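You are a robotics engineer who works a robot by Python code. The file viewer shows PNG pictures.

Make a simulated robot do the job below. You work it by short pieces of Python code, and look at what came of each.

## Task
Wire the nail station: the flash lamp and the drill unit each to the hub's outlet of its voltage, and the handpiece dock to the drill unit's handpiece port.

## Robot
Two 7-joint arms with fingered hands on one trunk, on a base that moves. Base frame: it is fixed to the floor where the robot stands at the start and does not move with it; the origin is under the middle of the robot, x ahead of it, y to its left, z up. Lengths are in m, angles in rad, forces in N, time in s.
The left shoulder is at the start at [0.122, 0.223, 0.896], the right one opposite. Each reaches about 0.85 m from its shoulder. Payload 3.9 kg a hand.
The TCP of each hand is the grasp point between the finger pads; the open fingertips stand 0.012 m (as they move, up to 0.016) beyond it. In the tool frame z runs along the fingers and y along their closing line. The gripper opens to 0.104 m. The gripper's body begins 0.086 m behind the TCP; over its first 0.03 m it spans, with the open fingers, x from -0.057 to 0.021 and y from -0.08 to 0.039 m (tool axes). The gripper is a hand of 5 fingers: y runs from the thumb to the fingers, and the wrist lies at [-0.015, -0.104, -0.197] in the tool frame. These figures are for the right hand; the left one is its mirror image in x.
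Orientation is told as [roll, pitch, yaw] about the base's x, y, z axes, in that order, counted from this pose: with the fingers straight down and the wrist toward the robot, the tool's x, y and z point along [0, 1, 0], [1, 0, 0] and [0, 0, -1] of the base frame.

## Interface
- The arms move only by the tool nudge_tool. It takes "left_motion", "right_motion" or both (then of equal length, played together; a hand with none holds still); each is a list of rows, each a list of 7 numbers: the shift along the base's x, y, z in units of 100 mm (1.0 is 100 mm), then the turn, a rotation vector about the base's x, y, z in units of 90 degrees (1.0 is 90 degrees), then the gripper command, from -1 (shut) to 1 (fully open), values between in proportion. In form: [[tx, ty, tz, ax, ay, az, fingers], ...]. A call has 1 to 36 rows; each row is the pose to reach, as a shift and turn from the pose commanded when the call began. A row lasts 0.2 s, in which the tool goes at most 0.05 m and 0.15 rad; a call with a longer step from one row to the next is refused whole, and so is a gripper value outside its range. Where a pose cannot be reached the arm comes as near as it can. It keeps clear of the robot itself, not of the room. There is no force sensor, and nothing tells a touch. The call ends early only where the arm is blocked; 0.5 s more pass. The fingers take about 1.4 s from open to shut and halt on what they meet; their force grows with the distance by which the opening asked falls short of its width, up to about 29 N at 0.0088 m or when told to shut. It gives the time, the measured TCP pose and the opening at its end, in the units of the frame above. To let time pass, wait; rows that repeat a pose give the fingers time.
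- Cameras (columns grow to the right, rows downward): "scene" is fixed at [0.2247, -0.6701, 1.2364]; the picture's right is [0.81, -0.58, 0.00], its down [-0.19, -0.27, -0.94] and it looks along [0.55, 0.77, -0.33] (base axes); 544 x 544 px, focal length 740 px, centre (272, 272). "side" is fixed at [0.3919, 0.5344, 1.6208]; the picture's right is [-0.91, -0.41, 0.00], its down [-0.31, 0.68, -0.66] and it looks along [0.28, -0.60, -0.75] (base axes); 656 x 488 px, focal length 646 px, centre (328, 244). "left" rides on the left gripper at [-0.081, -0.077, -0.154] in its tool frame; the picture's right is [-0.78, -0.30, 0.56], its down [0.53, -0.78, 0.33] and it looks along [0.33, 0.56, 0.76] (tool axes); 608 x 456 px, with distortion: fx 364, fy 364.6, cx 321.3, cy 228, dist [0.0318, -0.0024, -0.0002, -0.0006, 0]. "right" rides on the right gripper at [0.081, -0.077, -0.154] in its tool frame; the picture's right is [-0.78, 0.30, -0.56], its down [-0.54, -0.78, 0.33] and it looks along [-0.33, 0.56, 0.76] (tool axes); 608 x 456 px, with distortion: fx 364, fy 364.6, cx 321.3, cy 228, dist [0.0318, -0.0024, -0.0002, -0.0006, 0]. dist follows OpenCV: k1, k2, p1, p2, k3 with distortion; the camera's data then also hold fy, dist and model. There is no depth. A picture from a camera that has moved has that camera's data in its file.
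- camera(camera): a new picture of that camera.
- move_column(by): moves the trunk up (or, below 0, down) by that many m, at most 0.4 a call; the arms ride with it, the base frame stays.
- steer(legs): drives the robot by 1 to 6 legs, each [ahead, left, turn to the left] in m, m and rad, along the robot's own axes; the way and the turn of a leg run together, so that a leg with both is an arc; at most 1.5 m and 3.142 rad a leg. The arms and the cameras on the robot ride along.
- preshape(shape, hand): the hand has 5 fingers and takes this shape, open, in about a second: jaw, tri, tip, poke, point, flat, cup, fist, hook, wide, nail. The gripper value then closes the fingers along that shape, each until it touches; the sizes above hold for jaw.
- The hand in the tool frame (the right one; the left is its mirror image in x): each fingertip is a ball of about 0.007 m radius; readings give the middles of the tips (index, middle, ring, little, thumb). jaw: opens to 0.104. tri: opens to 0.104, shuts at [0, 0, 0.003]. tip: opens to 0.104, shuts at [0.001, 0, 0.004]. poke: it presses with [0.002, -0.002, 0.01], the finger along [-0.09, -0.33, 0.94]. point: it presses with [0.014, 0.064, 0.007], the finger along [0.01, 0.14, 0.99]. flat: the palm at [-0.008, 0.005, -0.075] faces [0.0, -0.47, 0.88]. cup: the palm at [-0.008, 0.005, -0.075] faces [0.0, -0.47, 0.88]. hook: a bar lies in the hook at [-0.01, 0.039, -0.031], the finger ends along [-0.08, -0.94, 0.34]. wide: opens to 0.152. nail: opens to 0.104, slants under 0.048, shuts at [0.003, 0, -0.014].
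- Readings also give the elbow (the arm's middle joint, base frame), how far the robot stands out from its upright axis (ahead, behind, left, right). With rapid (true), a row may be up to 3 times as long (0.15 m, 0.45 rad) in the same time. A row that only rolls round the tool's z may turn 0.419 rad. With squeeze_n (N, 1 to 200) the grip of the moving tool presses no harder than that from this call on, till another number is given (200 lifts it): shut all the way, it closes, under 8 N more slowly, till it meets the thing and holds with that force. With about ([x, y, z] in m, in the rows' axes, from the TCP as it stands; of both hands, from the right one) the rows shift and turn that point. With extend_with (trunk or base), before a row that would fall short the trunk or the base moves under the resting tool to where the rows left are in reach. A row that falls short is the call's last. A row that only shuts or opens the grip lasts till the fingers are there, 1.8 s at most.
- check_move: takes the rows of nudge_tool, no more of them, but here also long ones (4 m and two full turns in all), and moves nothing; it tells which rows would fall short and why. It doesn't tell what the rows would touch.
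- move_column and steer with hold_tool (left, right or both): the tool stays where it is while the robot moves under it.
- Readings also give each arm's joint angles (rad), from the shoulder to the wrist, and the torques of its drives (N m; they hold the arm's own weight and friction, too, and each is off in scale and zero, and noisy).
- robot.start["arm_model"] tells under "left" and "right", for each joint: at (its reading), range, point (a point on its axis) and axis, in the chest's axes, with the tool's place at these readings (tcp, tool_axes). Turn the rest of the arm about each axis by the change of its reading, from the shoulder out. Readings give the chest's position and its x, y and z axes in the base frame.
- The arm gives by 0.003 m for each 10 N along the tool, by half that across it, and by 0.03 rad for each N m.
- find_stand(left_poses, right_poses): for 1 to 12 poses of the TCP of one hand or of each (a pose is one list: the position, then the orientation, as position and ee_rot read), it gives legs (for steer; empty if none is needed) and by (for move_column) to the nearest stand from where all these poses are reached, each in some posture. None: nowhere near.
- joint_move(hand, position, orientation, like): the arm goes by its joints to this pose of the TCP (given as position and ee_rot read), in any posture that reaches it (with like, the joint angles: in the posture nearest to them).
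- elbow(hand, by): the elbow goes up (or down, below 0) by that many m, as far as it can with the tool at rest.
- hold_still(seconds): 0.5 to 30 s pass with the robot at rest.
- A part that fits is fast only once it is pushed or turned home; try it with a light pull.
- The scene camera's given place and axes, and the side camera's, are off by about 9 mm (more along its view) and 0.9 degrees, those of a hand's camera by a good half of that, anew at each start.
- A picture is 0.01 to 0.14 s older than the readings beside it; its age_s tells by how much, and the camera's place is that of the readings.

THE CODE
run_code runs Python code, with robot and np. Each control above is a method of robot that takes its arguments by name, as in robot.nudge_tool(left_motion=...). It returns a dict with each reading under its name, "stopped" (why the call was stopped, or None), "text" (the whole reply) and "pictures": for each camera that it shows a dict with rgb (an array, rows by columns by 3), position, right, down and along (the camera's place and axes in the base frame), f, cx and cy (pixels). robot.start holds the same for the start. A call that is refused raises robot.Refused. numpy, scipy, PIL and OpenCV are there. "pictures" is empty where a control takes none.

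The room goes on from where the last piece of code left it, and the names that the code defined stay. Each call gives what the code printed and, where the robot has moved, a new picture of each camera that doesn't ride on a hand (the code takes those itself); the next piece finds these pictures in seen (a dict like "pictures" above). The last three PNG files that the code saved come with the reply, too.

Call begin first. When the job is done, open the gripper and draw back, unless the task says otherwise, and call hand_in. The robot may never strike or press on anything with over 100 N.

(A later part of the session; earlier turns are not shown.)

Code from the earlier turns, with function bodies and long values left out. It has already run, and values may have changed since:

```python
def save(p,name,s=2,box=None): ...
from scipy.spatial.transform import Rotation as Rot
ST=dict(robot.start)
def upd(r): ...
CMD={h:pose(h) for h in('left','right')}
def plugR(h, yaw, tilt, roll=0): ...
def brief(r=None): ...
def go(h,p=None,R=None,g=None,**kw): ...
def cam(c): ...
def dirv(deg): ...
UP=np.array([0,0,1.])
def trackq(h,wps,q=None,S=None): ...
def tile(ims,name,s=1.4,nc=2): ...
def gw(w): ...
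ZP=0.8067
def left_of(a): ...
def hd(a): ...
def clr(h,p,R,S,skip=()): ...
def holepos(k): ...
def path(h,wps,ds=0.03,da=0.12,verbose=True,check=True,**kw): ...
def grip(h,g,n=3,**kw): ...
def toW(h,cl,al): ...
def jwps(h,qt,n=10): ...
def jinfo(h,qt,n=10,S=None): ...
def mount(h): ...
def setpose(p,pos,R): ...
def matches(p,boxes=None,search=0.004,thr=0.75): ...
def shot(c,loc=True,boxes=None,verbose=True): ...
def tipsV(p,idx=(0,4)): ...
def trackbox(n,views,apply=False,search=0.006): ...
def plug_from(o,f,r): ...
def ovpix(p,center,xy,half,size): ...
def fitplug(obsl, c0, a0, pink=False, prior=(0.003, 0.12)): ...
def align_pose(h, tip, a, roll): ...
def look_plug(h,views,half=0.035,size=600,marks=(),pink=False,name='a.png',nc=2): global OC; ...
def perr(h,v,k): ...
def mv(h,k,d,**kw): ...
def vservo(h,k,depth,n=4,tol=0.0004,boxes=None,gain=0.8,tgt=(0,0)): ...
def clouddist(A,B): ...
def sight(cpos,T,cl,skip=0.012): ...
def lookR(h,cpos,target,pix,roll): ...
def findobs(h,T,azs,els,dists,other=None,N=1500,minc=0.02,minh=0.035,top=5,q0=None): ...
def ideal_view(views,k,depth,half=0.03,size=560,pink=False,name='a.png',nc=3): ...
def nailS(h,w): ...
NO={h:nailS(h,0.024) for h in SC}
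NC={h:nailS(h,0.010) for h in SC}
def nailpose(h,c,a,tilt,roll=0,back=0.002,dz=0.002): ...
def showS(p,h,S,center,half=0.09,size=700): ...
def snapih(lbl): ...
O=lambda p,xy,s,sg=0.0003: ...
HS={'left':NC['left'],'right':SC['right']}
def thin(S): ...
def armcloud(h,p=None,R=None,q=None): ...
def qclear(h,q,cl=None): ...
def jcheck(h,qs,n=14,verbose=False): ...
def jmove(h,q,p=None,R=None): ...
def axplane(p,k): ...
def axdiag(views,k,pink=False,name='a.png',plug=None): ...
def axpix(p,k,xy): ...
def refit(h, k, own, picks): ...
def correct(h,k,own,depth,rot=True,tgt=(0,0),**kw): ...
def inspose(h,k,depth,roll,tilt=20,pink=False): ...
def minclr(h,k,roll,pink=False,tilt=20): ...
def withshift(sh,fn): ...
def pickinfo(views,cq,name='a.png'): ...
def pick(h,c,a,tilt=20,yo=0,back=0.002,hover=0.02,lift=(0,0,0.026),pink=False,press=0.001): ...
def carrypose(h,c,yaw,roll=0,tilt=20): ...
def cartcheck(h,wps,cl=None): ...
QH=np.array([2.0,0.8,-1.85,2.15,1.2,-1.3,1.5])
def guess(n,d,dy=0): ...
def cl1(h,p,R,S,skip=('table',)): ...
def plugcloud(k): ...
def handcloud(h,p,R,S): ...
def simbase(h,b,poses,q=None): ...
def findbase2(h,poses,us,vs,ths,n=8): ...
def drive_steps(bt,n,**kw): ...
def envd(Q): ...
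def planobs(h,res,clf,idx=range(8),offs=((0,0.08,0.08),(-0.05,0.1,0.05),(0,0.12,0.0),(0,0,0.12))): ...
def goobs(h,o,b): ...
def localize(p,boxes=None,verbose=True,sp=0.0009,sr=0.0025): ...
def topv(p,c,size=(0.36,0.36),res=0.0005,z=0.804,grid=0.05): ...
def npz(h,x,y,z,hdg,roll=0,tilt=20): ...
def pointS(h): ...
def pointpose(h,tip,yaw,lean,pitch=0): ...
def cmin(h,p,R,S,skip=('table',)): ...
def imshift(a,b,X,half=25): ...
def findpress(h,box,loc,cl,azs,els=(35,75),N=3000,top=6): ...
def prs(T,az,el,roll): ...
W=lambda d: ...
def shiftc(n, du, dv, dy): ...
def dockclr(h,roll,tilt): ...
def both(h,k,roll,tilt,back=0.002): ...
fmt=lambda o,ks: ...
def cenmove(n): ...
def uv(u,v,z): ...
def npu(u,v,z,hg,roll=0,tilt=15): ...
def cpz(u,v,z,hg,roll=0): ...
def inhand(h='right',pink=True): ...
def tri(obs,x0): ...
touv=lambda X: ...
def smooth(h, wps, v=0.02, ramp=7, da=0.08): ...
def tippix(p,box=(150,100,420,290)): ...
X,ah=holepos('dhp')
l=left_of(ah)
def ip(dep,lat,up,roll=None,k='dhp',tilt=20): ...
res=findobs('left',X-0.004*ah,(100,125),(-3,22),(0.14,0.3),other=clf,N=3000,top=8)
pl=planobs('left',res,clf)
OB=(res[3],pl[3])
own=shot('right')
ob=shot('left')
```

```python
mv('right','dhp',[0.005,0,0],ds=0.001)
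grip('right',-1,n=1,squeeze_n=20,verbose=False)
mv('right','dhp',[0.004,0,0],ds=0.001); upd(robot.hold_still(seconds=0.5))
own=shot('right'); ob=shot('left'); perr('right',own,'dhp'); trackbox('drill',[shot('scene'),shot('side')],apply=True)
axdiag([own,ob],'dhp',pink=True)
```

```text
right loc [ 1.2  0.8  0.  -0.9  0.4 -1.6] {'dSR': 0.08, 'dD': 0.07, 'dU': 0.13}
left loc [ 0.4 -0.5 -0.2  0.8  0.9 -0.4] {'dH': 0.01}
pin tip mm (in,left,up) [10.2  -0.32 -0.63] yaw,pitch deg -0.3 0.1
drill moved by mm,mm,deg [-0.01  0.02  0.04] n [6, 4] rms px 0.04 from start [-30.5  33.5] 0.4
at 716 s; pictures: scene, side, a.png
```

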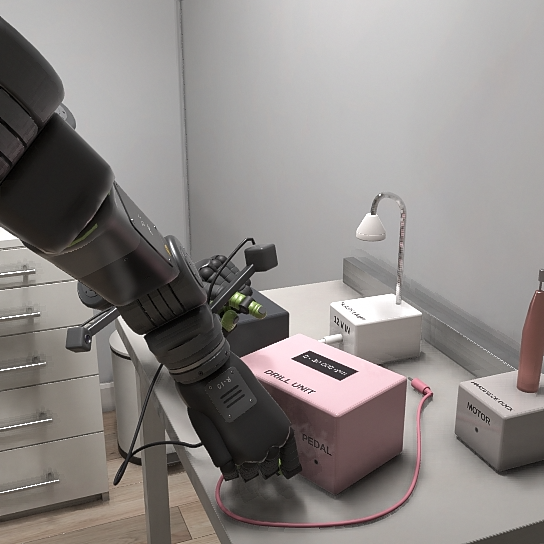

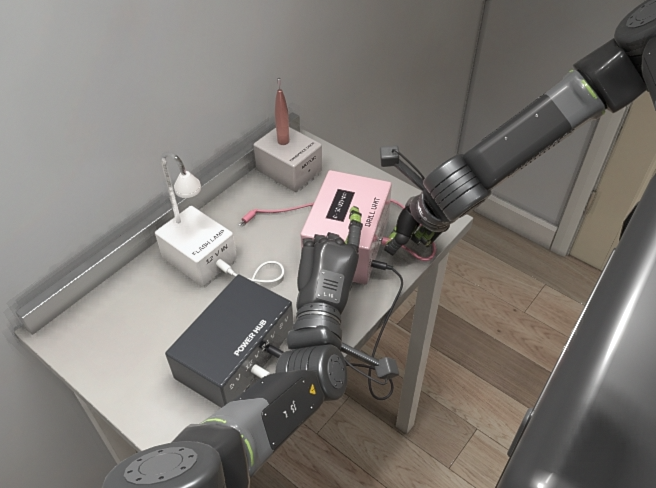

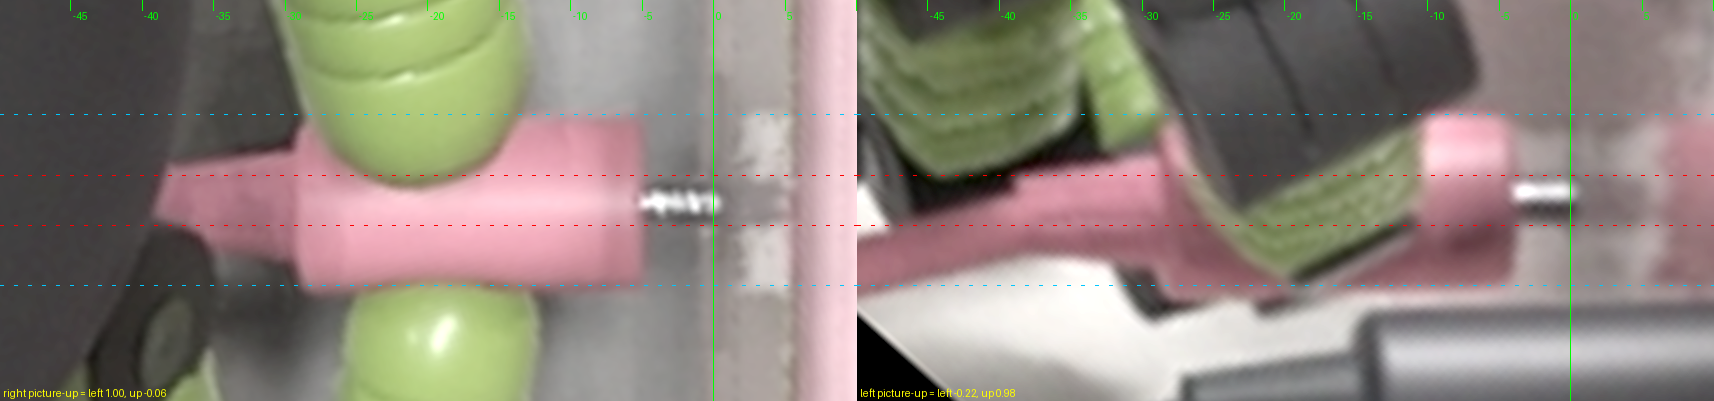

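```python
mv('right','dhp',[0.005,0,0.0003],ds=0.001); upd(robot.hold_still(seconds=0.5))
own=shot('right'); ob=shot('left'); perr('right',own,'dhp'); trackbox('drill',[shot('scene'),shot('side')],apply=True)
axdiag([own,ob],'dhp',pink=True)
```

```text
right loc [ 1.8  0.5 -0.1 -0.5  0.9 -1.4] {'dSR': 0.05, 'dD': 0.03, 'dU': 0.07}
left no patches
pin tip mm (in,left,up) [14.82 -0.28 -0.35] yaw,pitch deg -0.3 0.1
drill moved by mm,mm,deg [ 0.24 -0.    0.03] n [6, 4] rms px 0.04 from start [-30.2  33.5] 0.5
at 718 s; pictures: scene, side, a.png
```

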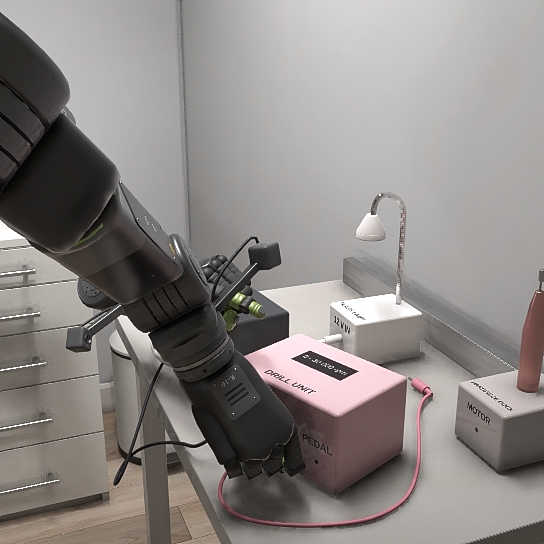

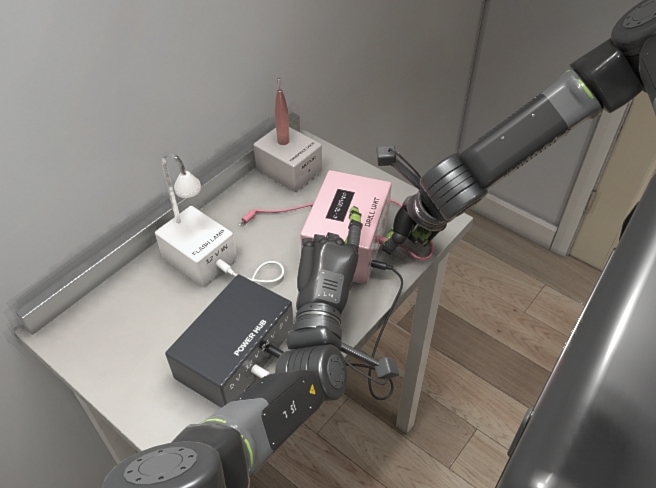

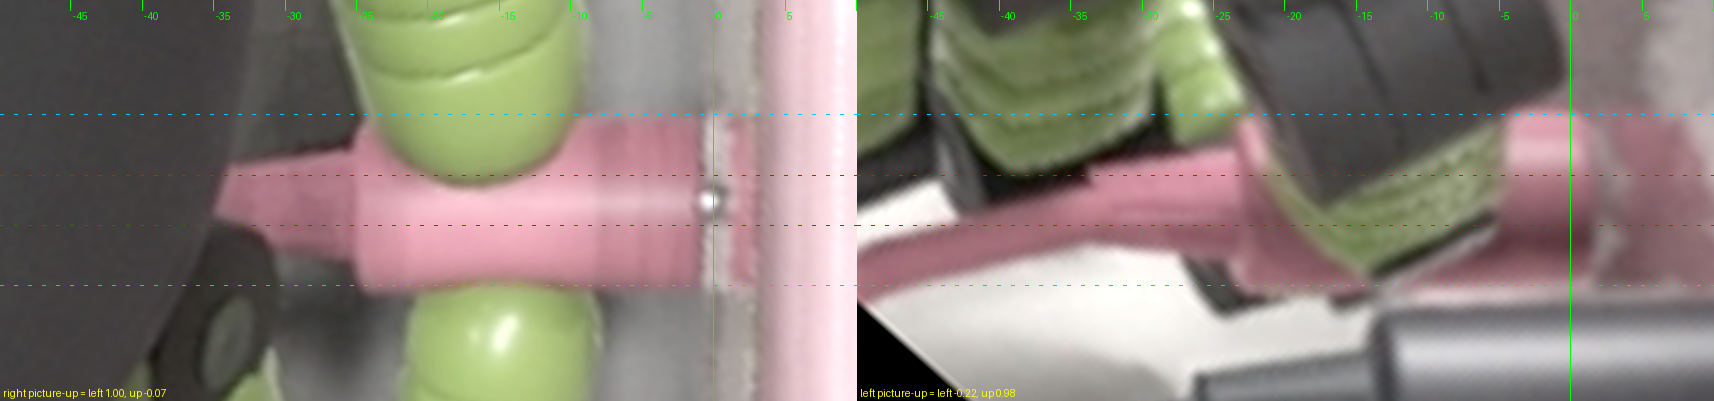

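```python
mv('right','dhp',[0.002,0,0],ds=0.001); upd(robot.hold_still(seconds=0.5))
own=shot('right'); ob=shot('left'); perr('right',own,'dhp'); trackbox('drill',[shot('scene'),shot('side')],apply=True)
mv('right','dhp',[-0.005,0,0],ds=0.001); upd(robot.hold_still(seconds=0.5))
own2=shot('right'); ob2=shot('left'); perr('right',own2,'dhp'); trackbox('drill',[shot('scene'),shot('side')],apply=True)
axdiag([own,ob,own2,ob2],'dhp',pink=True)
```

```text
right loc [ 1.4  0.6 -0.8 -0.4  0.5 -2.1] {'dSR': 0.05, 'dD': 0.01, 'dU': 0.06}
left no patches
pin tip mm (in,left,up) [15.96 -0.24 -0.25] yaw,pitch deg -0.4 0.1
drill moved by mm,mm,deg [-0.  0.  0.] n [6, 4] rms px 0.04 from start [-30.2  33.5] 0.5
right loc [ 1.6  1.4 -0.5 -0.7  0.4 -2.1] {'dSR': 0.06, 'dD': 0.02, 'dU': 0.07}
left no patches
pin tip mm (in,left,up) [14.8   0.17 -0.1 ] yaw,pitch deg -0.2 0.1
drill moved by mm,mm,deg [ 0.02  0.02 -0.01] n [6, 4] rms px 0.04 from start [-30.2  33.5] 0.5
at 721 s; pictures: scene, side, a.png
```

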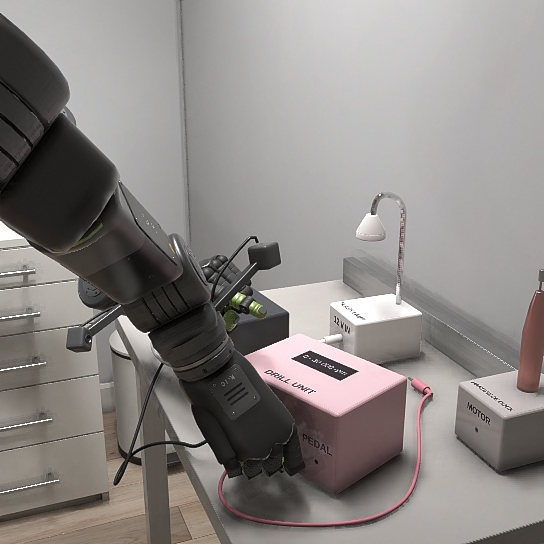

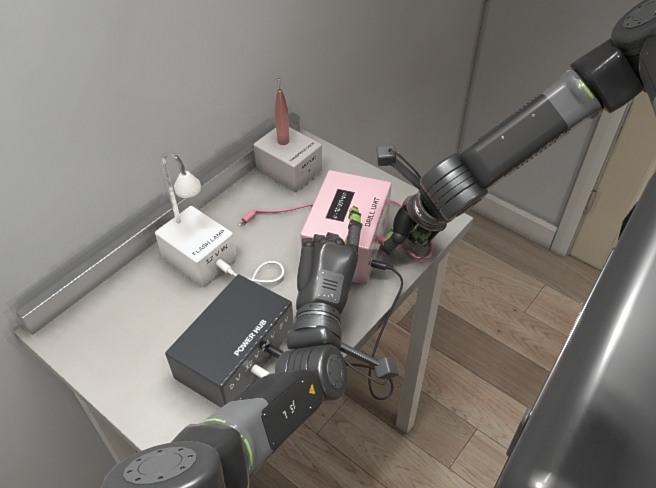

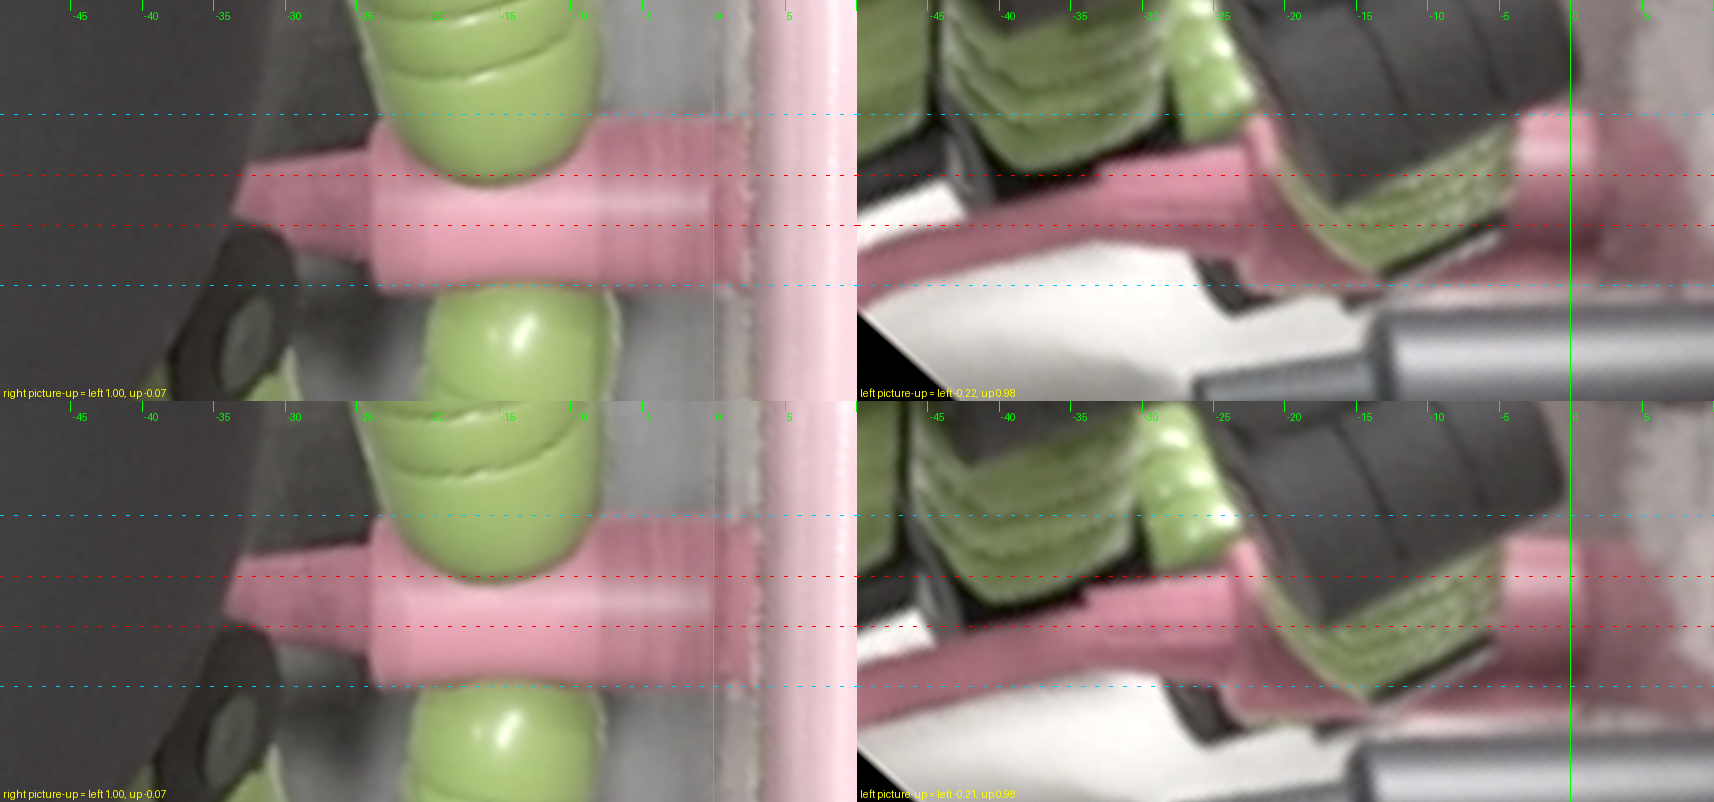

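```python
mv('right','dhp',[0.002,0,0],ds=0.001)
grip('right',gw(0.02),n=2,verbose=False); HS['right']=NO['right']
pc=CMD['right'][0].copy(); W=lambda d:(pc+d[0]*ah+d[1]*l+d[2]*UP,None,None)
path('right',[W([-0.003,0.0005,0.002]),W([-0.006,0,0.02])],ds=0.004,verbose=False)
path('right',[W([-0.015,-0.005,0.06]),W([-0.02,-0.01,0.12])],ds=0.015); upd(robot.hold_still(seconds=0.5))
own=shot('right'); ob=shot('left'); axdiag([own,ob],'dhp',pink=True)
go('left',OB[0]['p']+OB[1][1],ds=0.02)
c=jcheck('left',[np.array(ST['left_joint angles']),np.array(QH)]); print(c); assert c[0]>0.04
jmove('left',QH)
sc=shot('scene'); sd=shot('side'); trackbox('drill',[sc,sd],apply=True)
tile([topv(sd,(0.80,-0.15),(0.3,0.3),0.0004),topv(own,(0.80,-0.15),(0.3,0.3),0.0004)],'b.png',1)
```

```text
right at [ 0.5839 -0.163   0.9381] err mm [0.8 1.8 1.8] rot [0.002 0.001 0.001] w 0.0211 q [ 1.36  1.49 -1.79  2.2   0.8  -1.14  2.46]
right loc [ 0.6  1.4 -0.  -1.2  0.5 -0. ] {'dSL': 0.07, 'dSR': 0.12, 'dD': 0.03, 'dU': 0.03, 'kM': 0.09, 'kH': 0.08, 'kD': 0.05, 'dock': 0.03}
left loc [-1.3 -0.8  0.6  0.9 -1.1  0. ] {'dV': 0.03, 'dH': 0.15, 'dP': 0.1}
left at [0.6545 0.0304 0.9766] err mm [-0.1  0.4 -0.7] rot [0.003 0.001 0.004] w 0.0961 q [ 1.14  0.28 -1.95  1.69 -1.27 -0.73  2.05]
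(0.10200007972321629, 'hub')
jmove None [-0.0009 -0.0003  0.001 ] [ 1.97  0.81 -1.8   2.15  1.2  -1.34  1.49]
drill moved by mm,mm,deg [ 0.02  0.03 -0.03] n [6, 4] rms px 0.04 from start [-30.2  33.5] 0.4
at 733 s; pictures: scene, side, a.png, b.png
```

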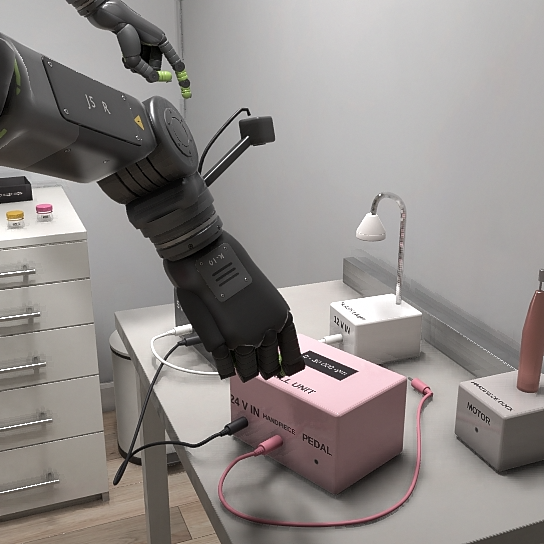

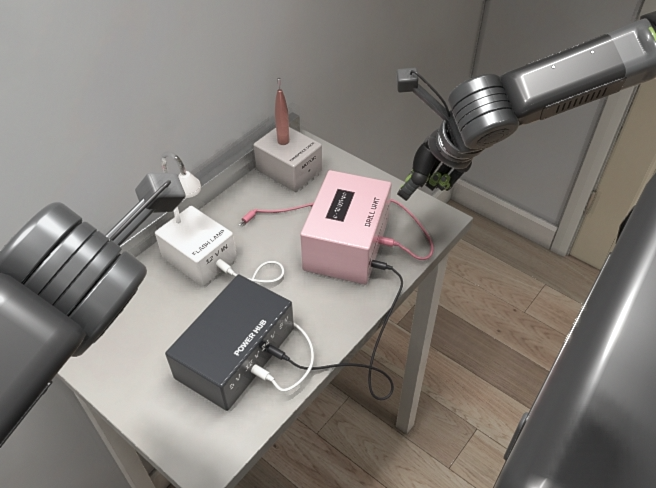

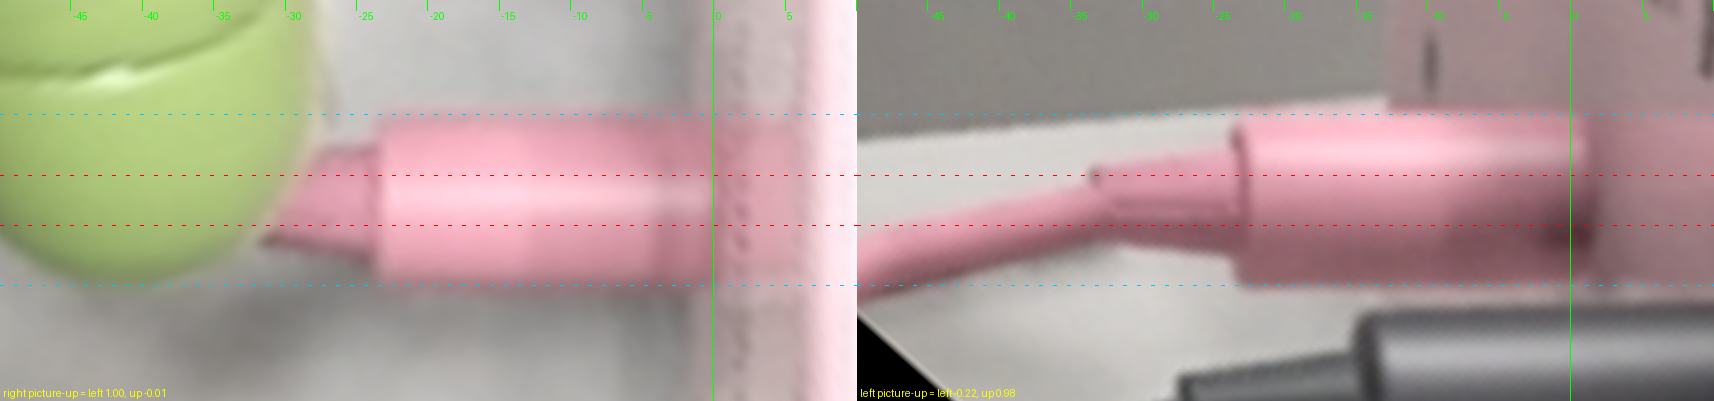

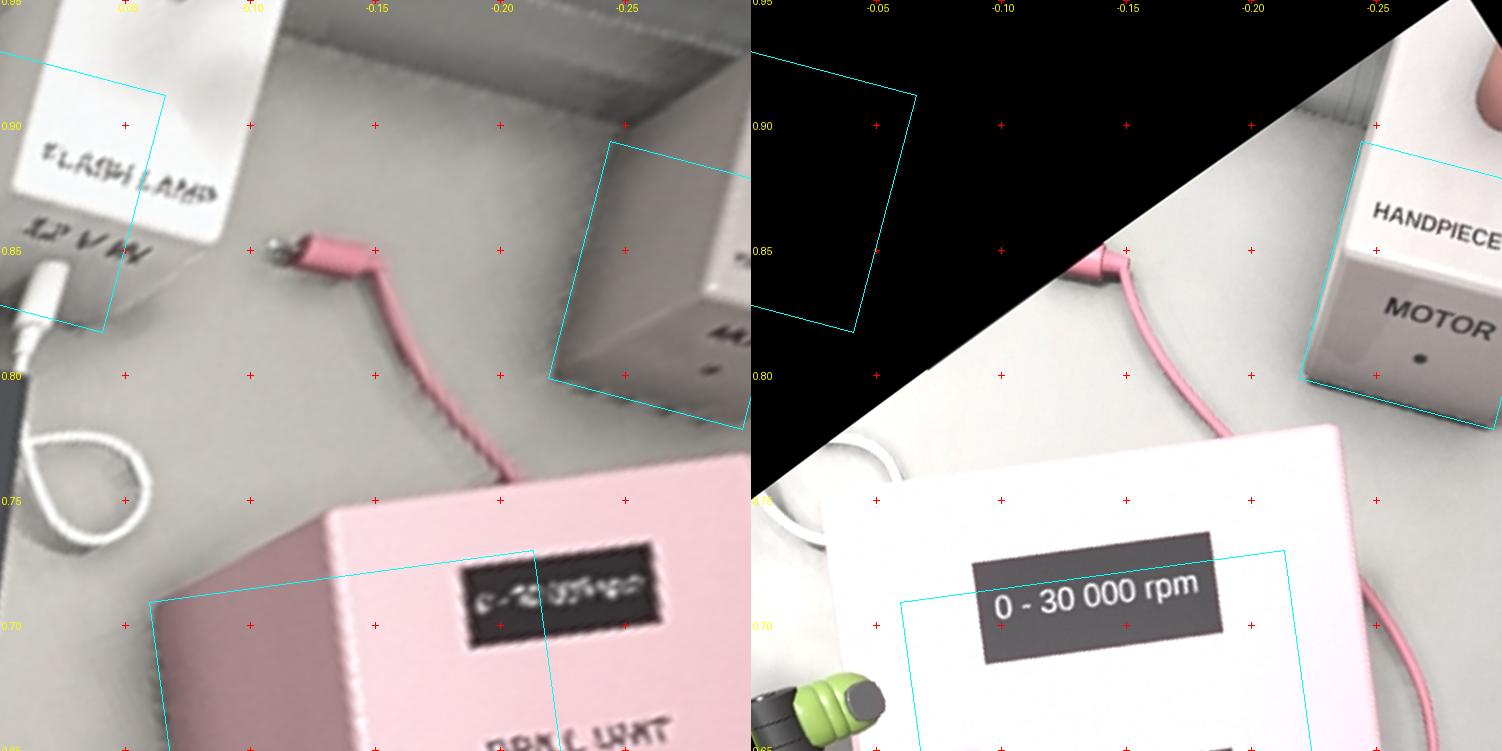

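```python
c2=np.array([0.848,-0.129,ZP]); a2=dirv(80)
for yo in (0,-8,-15):
    print(yo,clr('right',*nailpose('right',c2,dirv(80+yo),15,back=0.004),NO['right'],('table',)))
pg,Rg=nailpose('right',c2,a2,15,back=0.004)
wps=[(np.array([0.72,-0.14,0.97]),plugR('right',50,15,5),None),(pg+[-0.02,0,0.13],Rg,None),(pg+[0,0,0.03],Rg,None)]
print(cartcheck('right',wps))
X,ah=holepos('dock'); l=left_of(ah); ROLL=18
for up in (0,0.01,0.02,0.04,0.06,0.08):
    print(up,' | '.join(clr('right',*ip(dep,lat,up,k='dock',tilt=15),NC['right'],('table',)) for dep,lat in ((-0.005,0),(-0.005,-0.02),(-0.015,-0.03))))
```

```text
0 rail 16 dock 19
-8 rail 17 dock 18
-15 drill 18 rail 18
((0.015175083596713174, 'rail'), np.float64(0.0002), array([ 1.19,  0.67, -1.72,  0.87,  1.75, -0.4 ,  0.19]))
0 drill 11 dock 25 | drill 19 dock 25 | drill 20 hp 35
0.01 drill 12 dock 25 | drill 19 dock 25 | drill 20 dock 35
0.02 drill 14 dock 25 | drill 21 dock 25 | drill 22 dock 35
0.04 drill 18 dock 26 | drill 25 dock 28 | drill 25 dock 39
0.06 drill 25 dock 30 | drill 29 dock 32 | drill 28 dock 43
0.08 drill 36 dock 43 | drill 40 dock 44 | drill 39 dock 54
at 733 s; pictures: none, as the robot has not moved
```

```python
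grip('right',gw(0.024),n=1,verbose=False)
path('right',wps[:2]); path('right',wps[2:],ds=0.015); upd(robot.hold_still(seconds=0.5))
v=shot('right'); print(v['tool'][0]-CMD['right'][0],tipsV(v))
cq=c2.copy(); pickinfo([v],cq); save(v,'b.png',1.5)
```

```text
right at [ 0.8275 -0.1304  0.9257] err mm [0.  1.5 1.5] rot [-0.001  0.006 -0.   ] w 0.0241 q [ 1.46  0.87 -1.85  1.25  1.53 -0.51  0.54]
right at [ 0.8479 -0.1307  0.8257] err mm [0.4 1.2 1.5] rot [-0.001  0.006 -0.   ] w 0.0241 q [ 1.2   0.68 -1.74  0.89  1.73 -0.4   0.22]
right no patches
[0.     0.0012 0.001 ] [[ 0.8669 -0.1345  0.84  ]
 [ 0.8286 -0.1288  0.8409]]
at 740 s; pictures: scene, side, a.png, b.png
```

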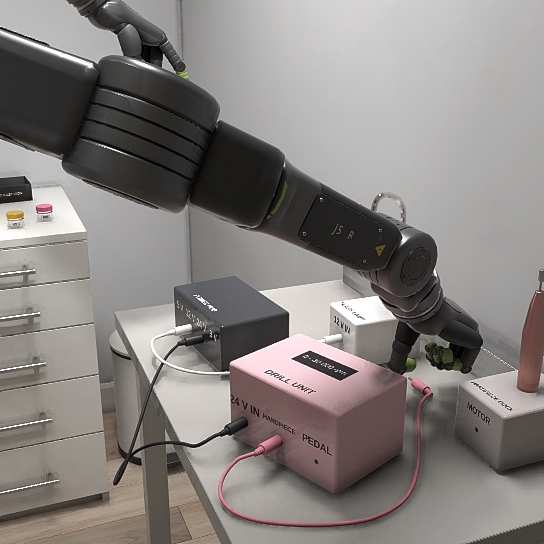

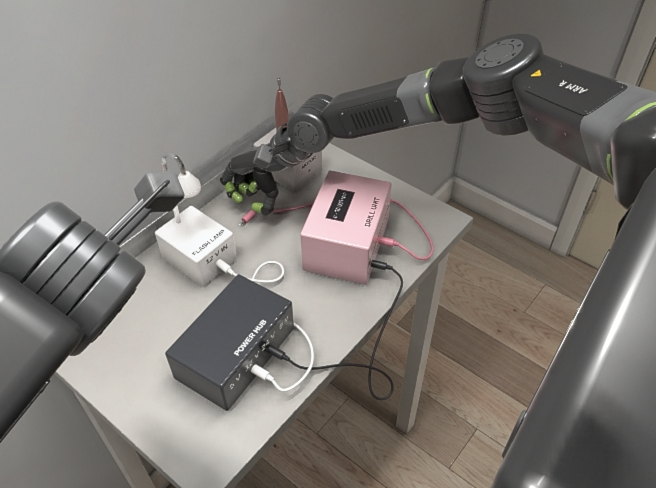

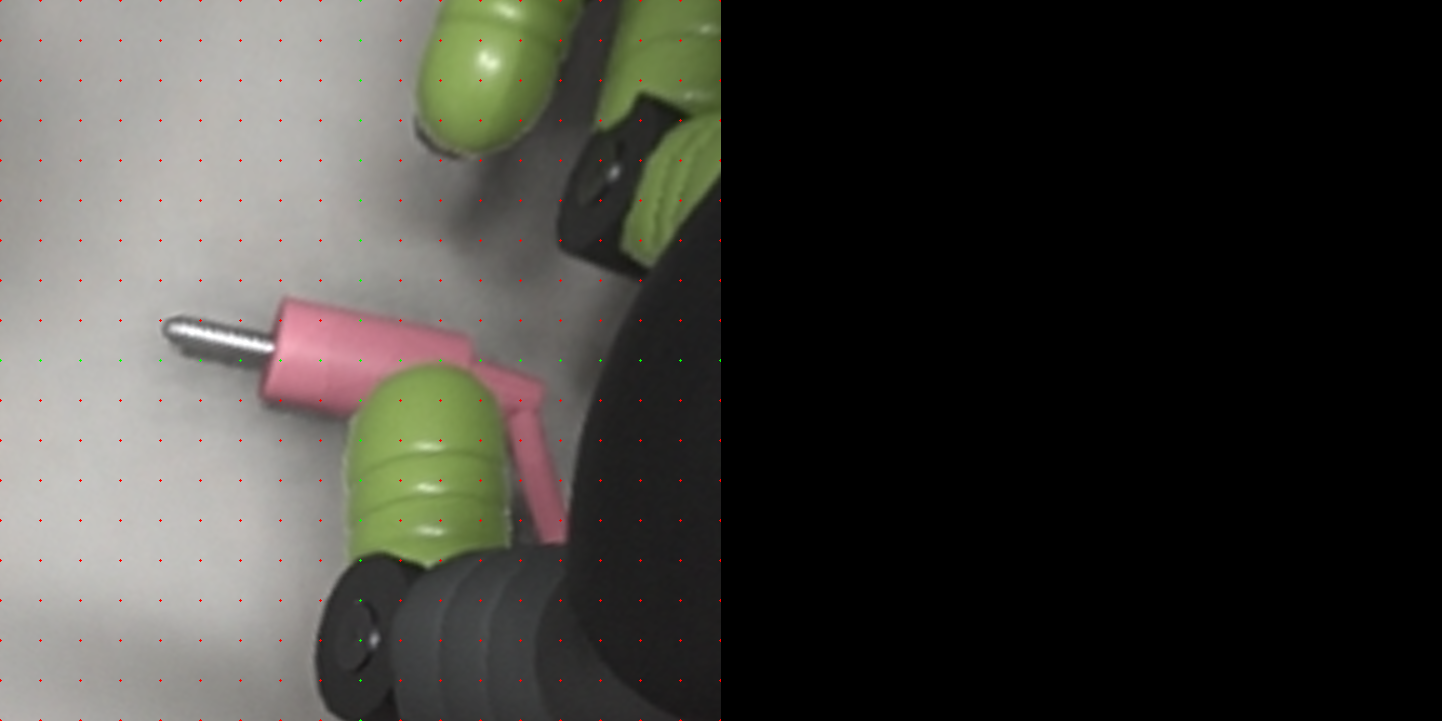

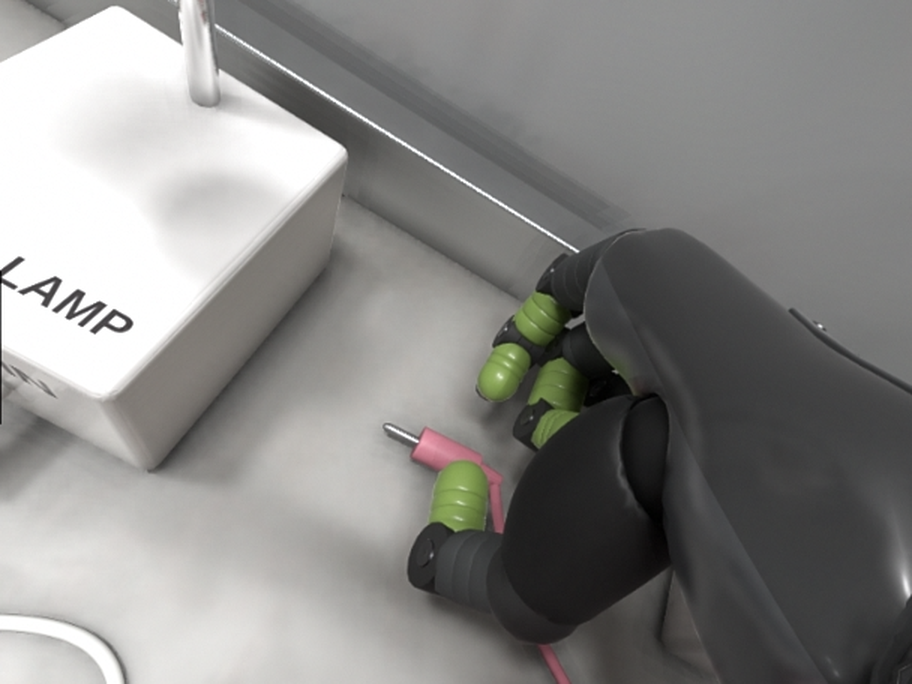

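```python
c2,a2=plug_from(cq,(275,350),(463,388)); print(c2,hd(a2))
v2=pick('right',c2,a2,tilt=15,back=0.0035,hover=0.014,lift=(0,0,0.024),pink=True,press=0.0012)
brief()
```

```text
[ 0.8469 -0.1301  0.8067] 78.57289840605505
clear rail 17 dock 18
right at [ 0.8472 -0.1314  0.8092] err mm [0.8 1.1 1. ] rot [0.004 0.002 0.001] w 0.0241 q [ 1.16  0.65 -1.72  0.85  1.74 -0.37  0.22]
offset [0.2 1.5 0.9]
right at [ 0.8455 -0.1322  0.7934] err mm [-0.6  1.8  0.4] rot [ 0.006 -0.001  0.003] w 0.0241 q [ 1.11  0.62 -1.67  0.78  1.78 -0.37  0.12]
[[ 0.8646 -0.1365  0.8084]
 [ 0.8265 -0.13    0.8091]]
right at [ 0.8459 -0.1323  0.7937] err mm [-0.2  1.7  0.7] rot [0.004 0.    0.003] w 0.0078 q [ 1.11  0.62 -1.67  0.78  1.78 -0.37  0.12]
right at [ 0.8461 -0.1333  0.8182] err mm [-0.   0.7  1.2] rot [0.004 0.    0.003] w 0.0072 q [ 1.2   0.67 -1.77  0.87  1.75 -0.36  0.23]
t 745.6 stopped None
  left [0.7351 0.3411 1.1233] [-0.047  0.008 -0.107] w 0.0961 q [ 1.965  0.805 -1.799  2.159  1.19  -1.333  1.499]
  right [ 0.8458 -0.1333  0.8179] [ 0.266  0.001 -0.196] w 0.006 q [ 1.194  0.667 -1.766  0.874  1.756 -0.365  0.229]
at 746 s; pictures: scene, side, a.png
```

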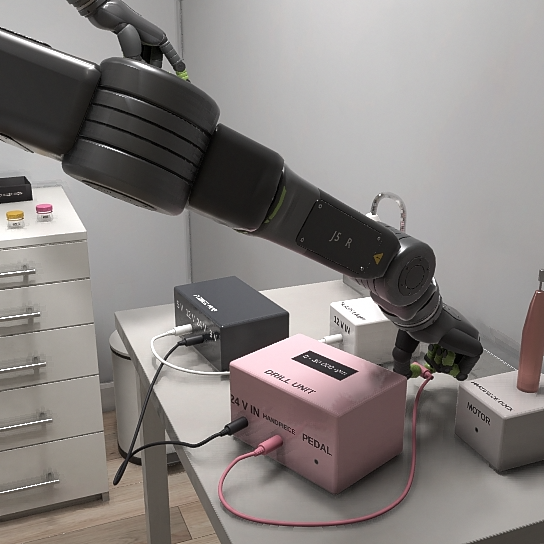

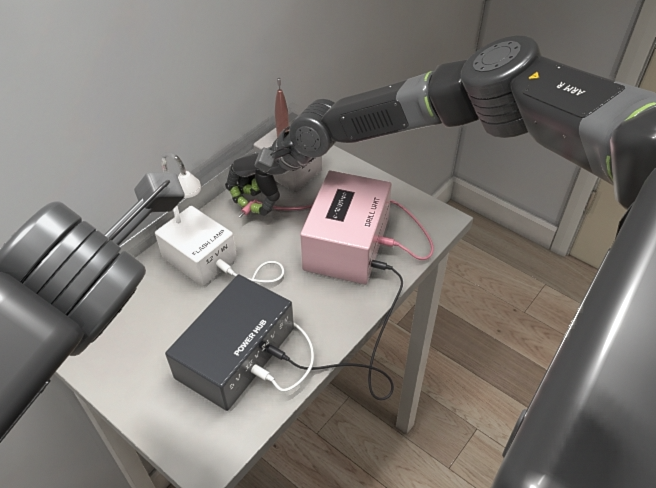

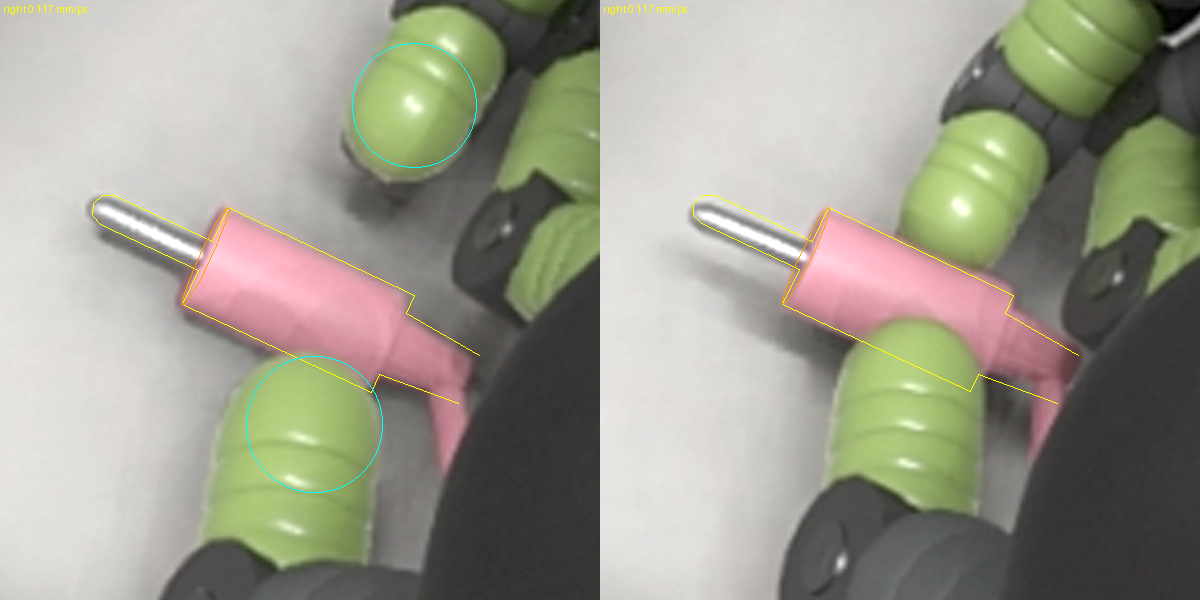

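```python
grip('right',-1,n=1,squeeze_n=12,verbose=False); HS['right']=NC['right']
def pathclr(h,way,S,skip=('table',)):
    pp,RR=CMD[h]
    for p,R,*_ in way:
        o=[]
        for s in (0.25,0.5,0.75,1):
            rv=Rot.from_matrix(R@RR.T).as_rotvec(); c=cmin(h,pp+(p-pp)*s,Rot.from_rotvec(rv*s).as_matrix()@RR,S,skip); o.append('%.0f %s'%(c[0]*1000,c[1]))
        print(np.round(p,3),o); pp,RR=p,R
way=[cpz(0.29,0.23,0.87,70,2),cpz(0.265,0.19,0.905,35,8),cpz(0.245,0.13,0.915,0,14),ip(-0.012,-0.025,0.075,k='dock',tilt=15)+(None,),ip(-0.008,-0.015,0.02,k='dock',tilt=15)+(None,),ip(-0.005,0,0,k='dock',tilt=15)+(None,)]
pathclr('right',way,NC['right']); print(trackq('right',way,S=NC['right']))
path('right',way[:4],ds=0.01,da=0.08); upd(robot.hold_still(seconds=0.5))
v=inhand()
```

```text
[ 0.827 -0.144  0.859] ['24 dock', '23 dock', '22 dock', '24 dock']
[ 0.789 -0.175  0.894] ['23 dock', '26 dock', '33 dock', '31 drill']
[ 0.753 -0.226  0.904] ['28 drill', '26 drill', '30 drill', '28 drill']
[ 0.743 -0.271  0.894] ['28 drill', '29 drill', '30 drill', '35 drill']
[ 0.749 -0.263  0.839] ['26 drill', '22 drill', '20 drill', '15 drill']
[ 0.756 -0.249  0.819] ['13 drill', '12 drill', '11 drill', '11 drill']
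(array([ 1.3171,  0.786 , -1.9392,  1.0644,  1.1989, -0.9828,  2.3285]), np.float64(3.5941778666012474e-05), (0.010778317813330279, 'drill'), np.float64(0.6264289705051753))
right at [ 0.743  -0.2702  0.8951] err mm [0.5 1.1 1.1] rot [0.002 0.002 0.006] w 0.0046 q [ 1.43  0.95 -1.85  1.26  1.17 -1.14  2.26]
w 0.0046
at 752 s; pictures: scene, side, a.png
```

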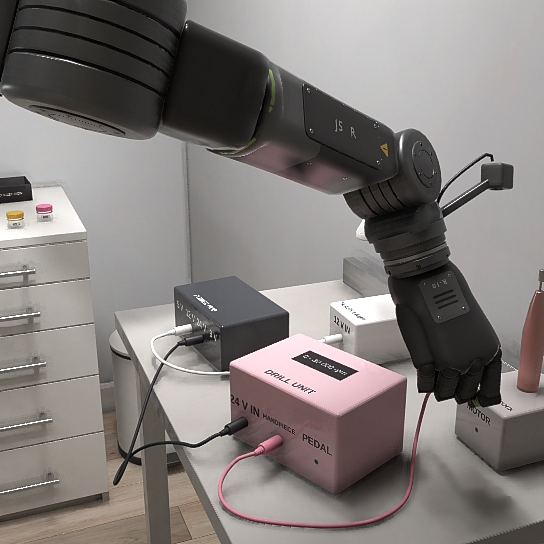

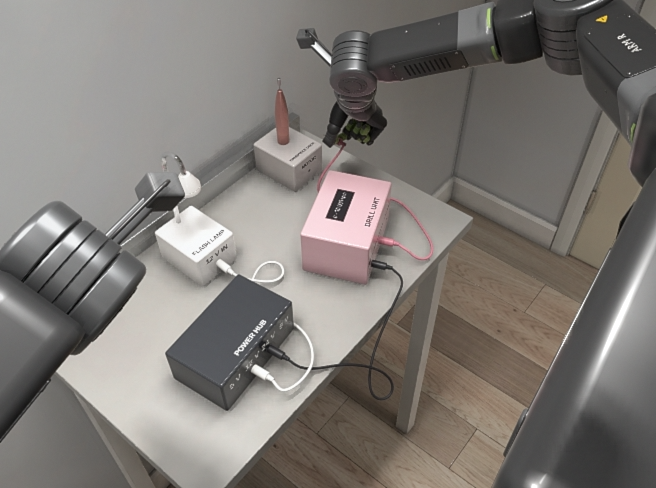

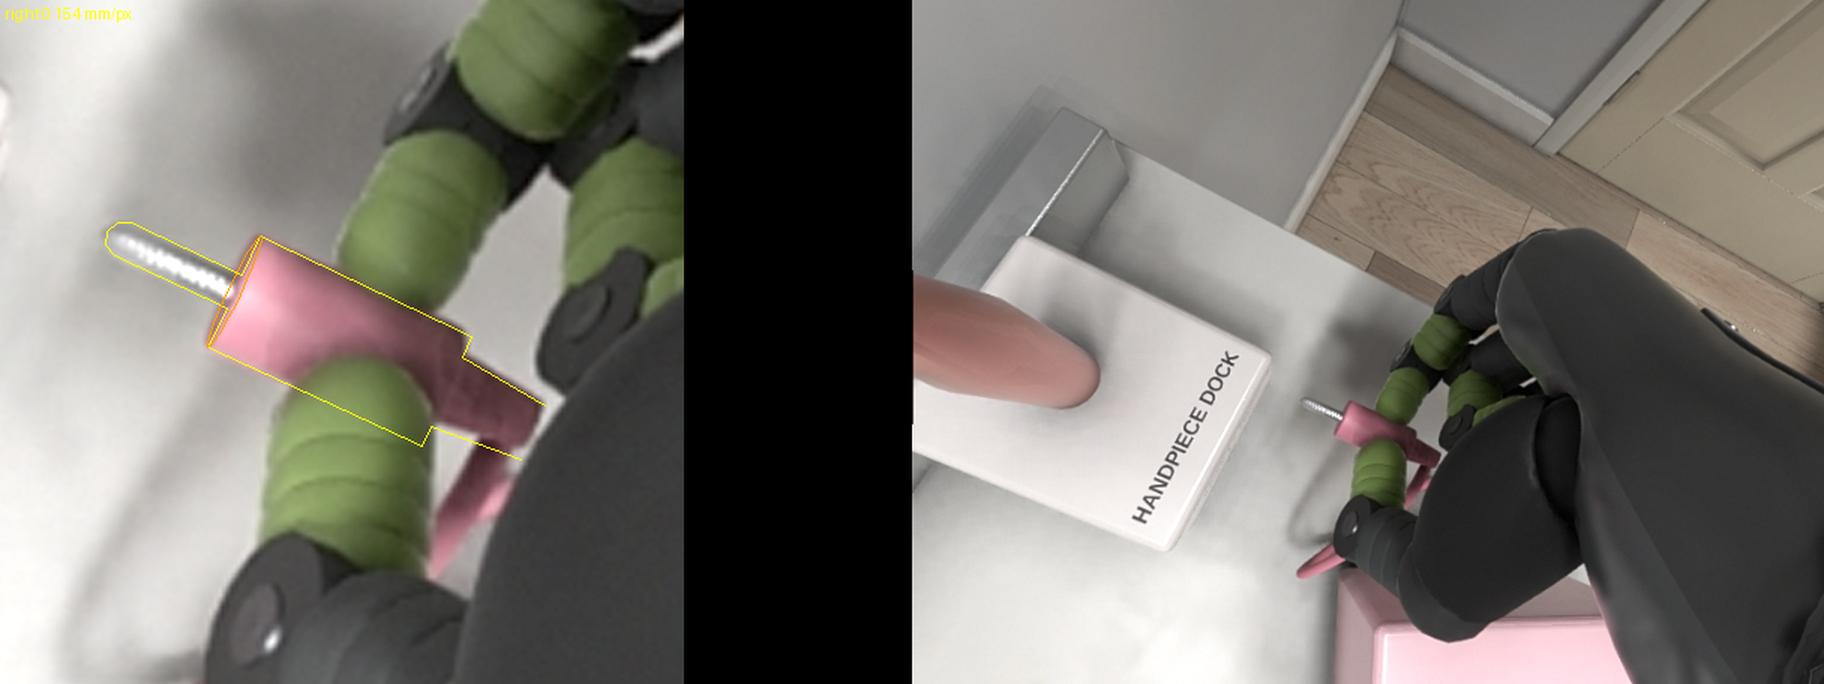

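```python
way2=[cpz(0.22,0.0,0.945,-10,16),cpz(0.16,-0.02,0.92,-10,16),cpz(0.16,0.0,0.875,-12,17)]
way3=[ip(-0.03,-0.05,0.025,k='dock',tilt=15)+(None,),ip(-0.008,-0.015,0.012,k='dock',tilt=15)+(None,),ip(-0.005,0,0,k='dock',tilt=15)+(None,)]
pathclr('right',way2+way3,NC['right']); print(trackq('right',way2+way3,S=NC['right']))
path('right',way2,ds=0.01,da=0.08); upd(robot.hold_still(seconds=0.5))
v=inhand()
```

```text
[ 0.697 -0.344  0.934] ['51 drill', '69 drill', '88 drill', '107 drill']
[ 0.634 -0.349  0.909] ['103 drill', '98 drill', '95 drill', '91 drill']
[ 0.639 -0.329  0.864] ['82 drill', '75 drill', '68 drill', '63 drill']
[ 0.719 -0.291  0.844] ['56 drill', '49 drill', '43 drill', '36 drill']
[ 0.749 -0.263  0.831] ['29 drill', '22 drill', '16 drill', '14 drill']
[ 0.756 -0.249  0.819] ['12 drill', '12 drill', '11 drill', '11 drill']
(array([ 1.2904,  0.7971, -1.8826,  1.0749,  1.1637, -1.0068,  2.325 ]), np.float64(5.208668096034206e-06), (0.010778317813330279, 'drill'), np.float64(0.6769847683603314))
right at [ 0.6369 -0.3279  0.8631] err mm [-1.9  1.2 -0.6] rot [ 0.002  0.006 -0.002] w 0.0045 q [ 1.38  1.23 -1.92  1.45  1.08 -0.98  2.23]
w 0.0045
at 758 s; pictures: scene, side, a.png
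```

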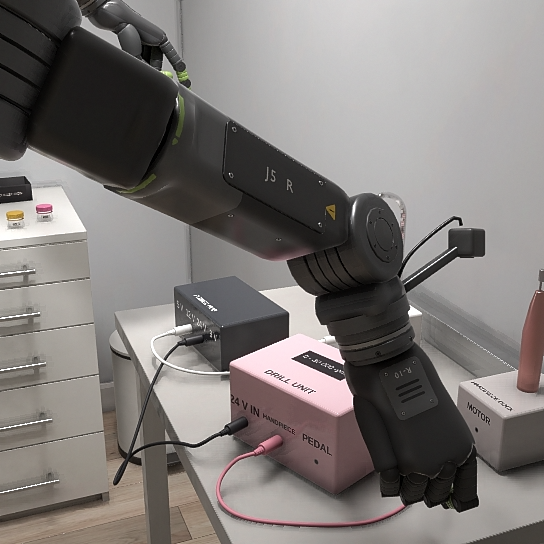

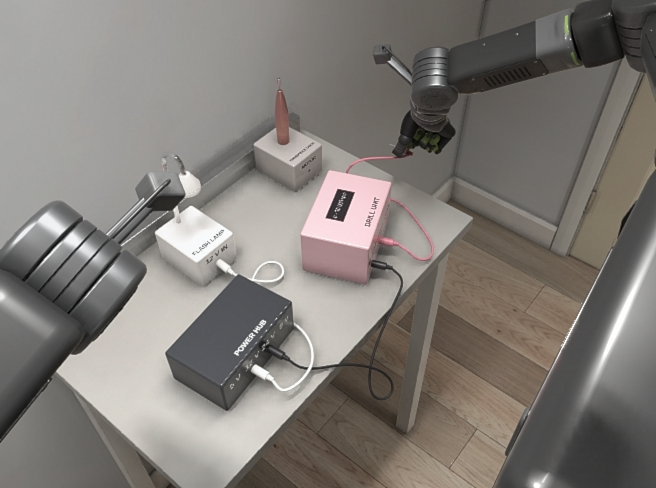

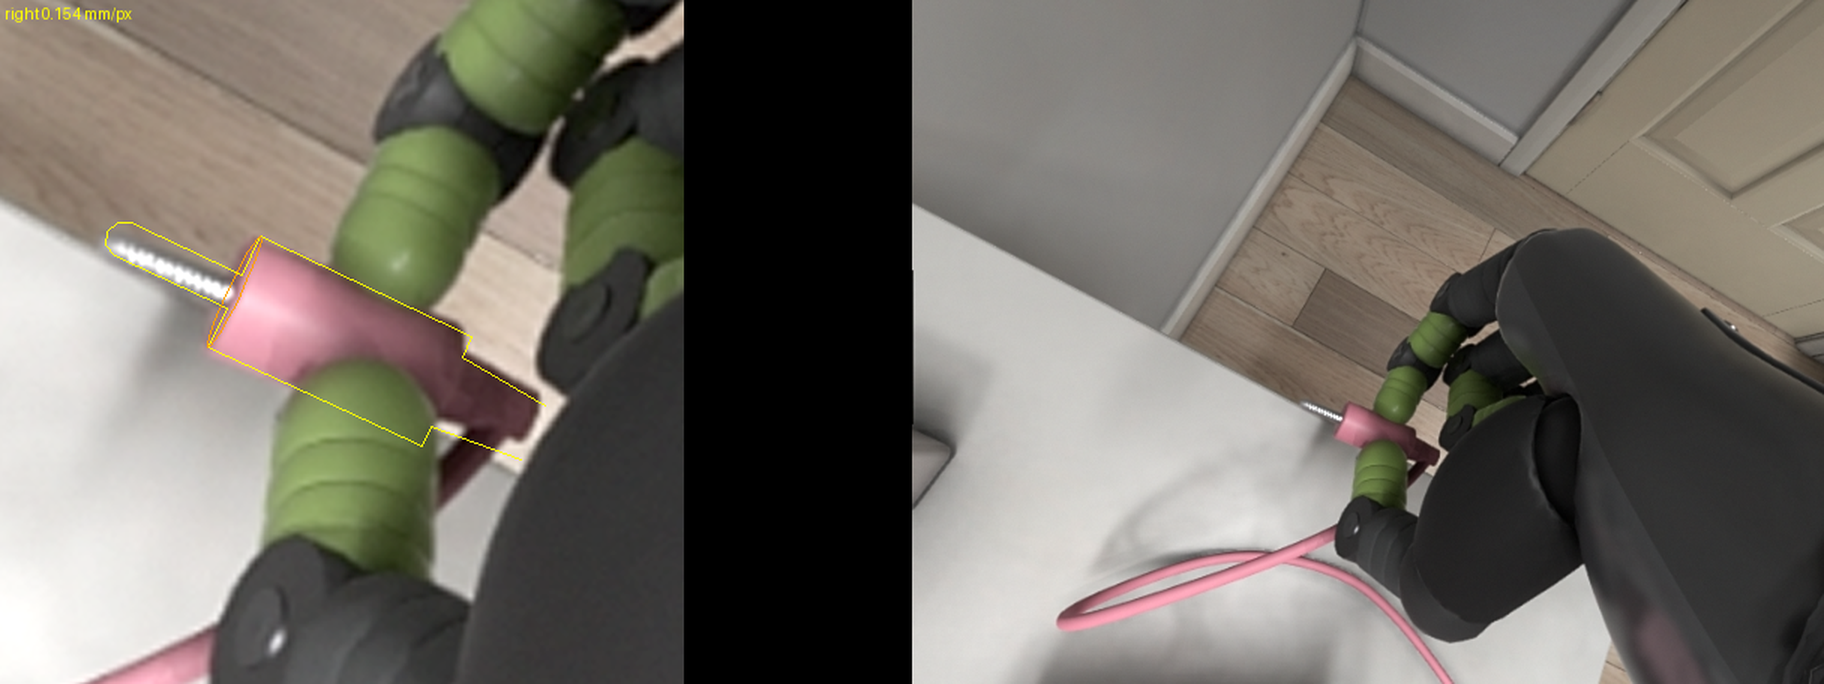

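```python
way2=[cpz(0.19,-0.08,0.87,-10,16),cpz(0.24,-0.16,0.87,-10,16)]
print(trackq('right',way2,S=NC['right']), cartcheck('right',way2))
path('right',way2,ds=0.012,da=0.08); upd(robot.hold_still(seconds=0.5))
v=inhand()
```

```text
(array([ 1.243 ,  0.8862, -2.0553,  0.3649,  1.9718, -0.747 ,  1.236 ]), np.float64(0.02474269934104939), (0.07096572814330847, 'table'), np.float64(0.3300000000000001)) ((0.06846974180820402, 'table'), np.float64(0.0248), array([ 1.25,  0.89, -2.07,  0.36,  1.98, -0.75,  1.23]))
Traceback (most recent call last):
  File "code197", line 3, in <module>
    path('right',way2,ds=0.012,da=0.08); upd(robot.hold_still(seconds=0.5))
    ~~~~^^^^^^^^^^^^^^^^^^^^^^^^^^^^^^^
  File "code27", line 10, in path
    if 'every row is in reach' not in t: raise RuntimeError('not in reach: '+t[:700])
                                         ^^^^^^^^^^^^^^^^^^^^^^^^^^^^^^^^^^^^^^^^^^^^
RuntimeError: not in reach: right hand would fall short: row 15, 16 (row 15: the arm is stretched; short by 0.005 m and 0.0 rad; the last pose is in reach with the trunk moved by -0.05 m; with extend_with the robot looks for a place from which the rows are in reach)
right fingertips at the last pose, as now bent (base frame): [[0.675, -0.515, 0.87], [0.652, -0.512, 0.913], [0.634, -0.507, 0.915], [0.622, -0.504, 0.917], [0.677, -0.495, 0.878]]
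at 758 s; pictures: scene, side
```

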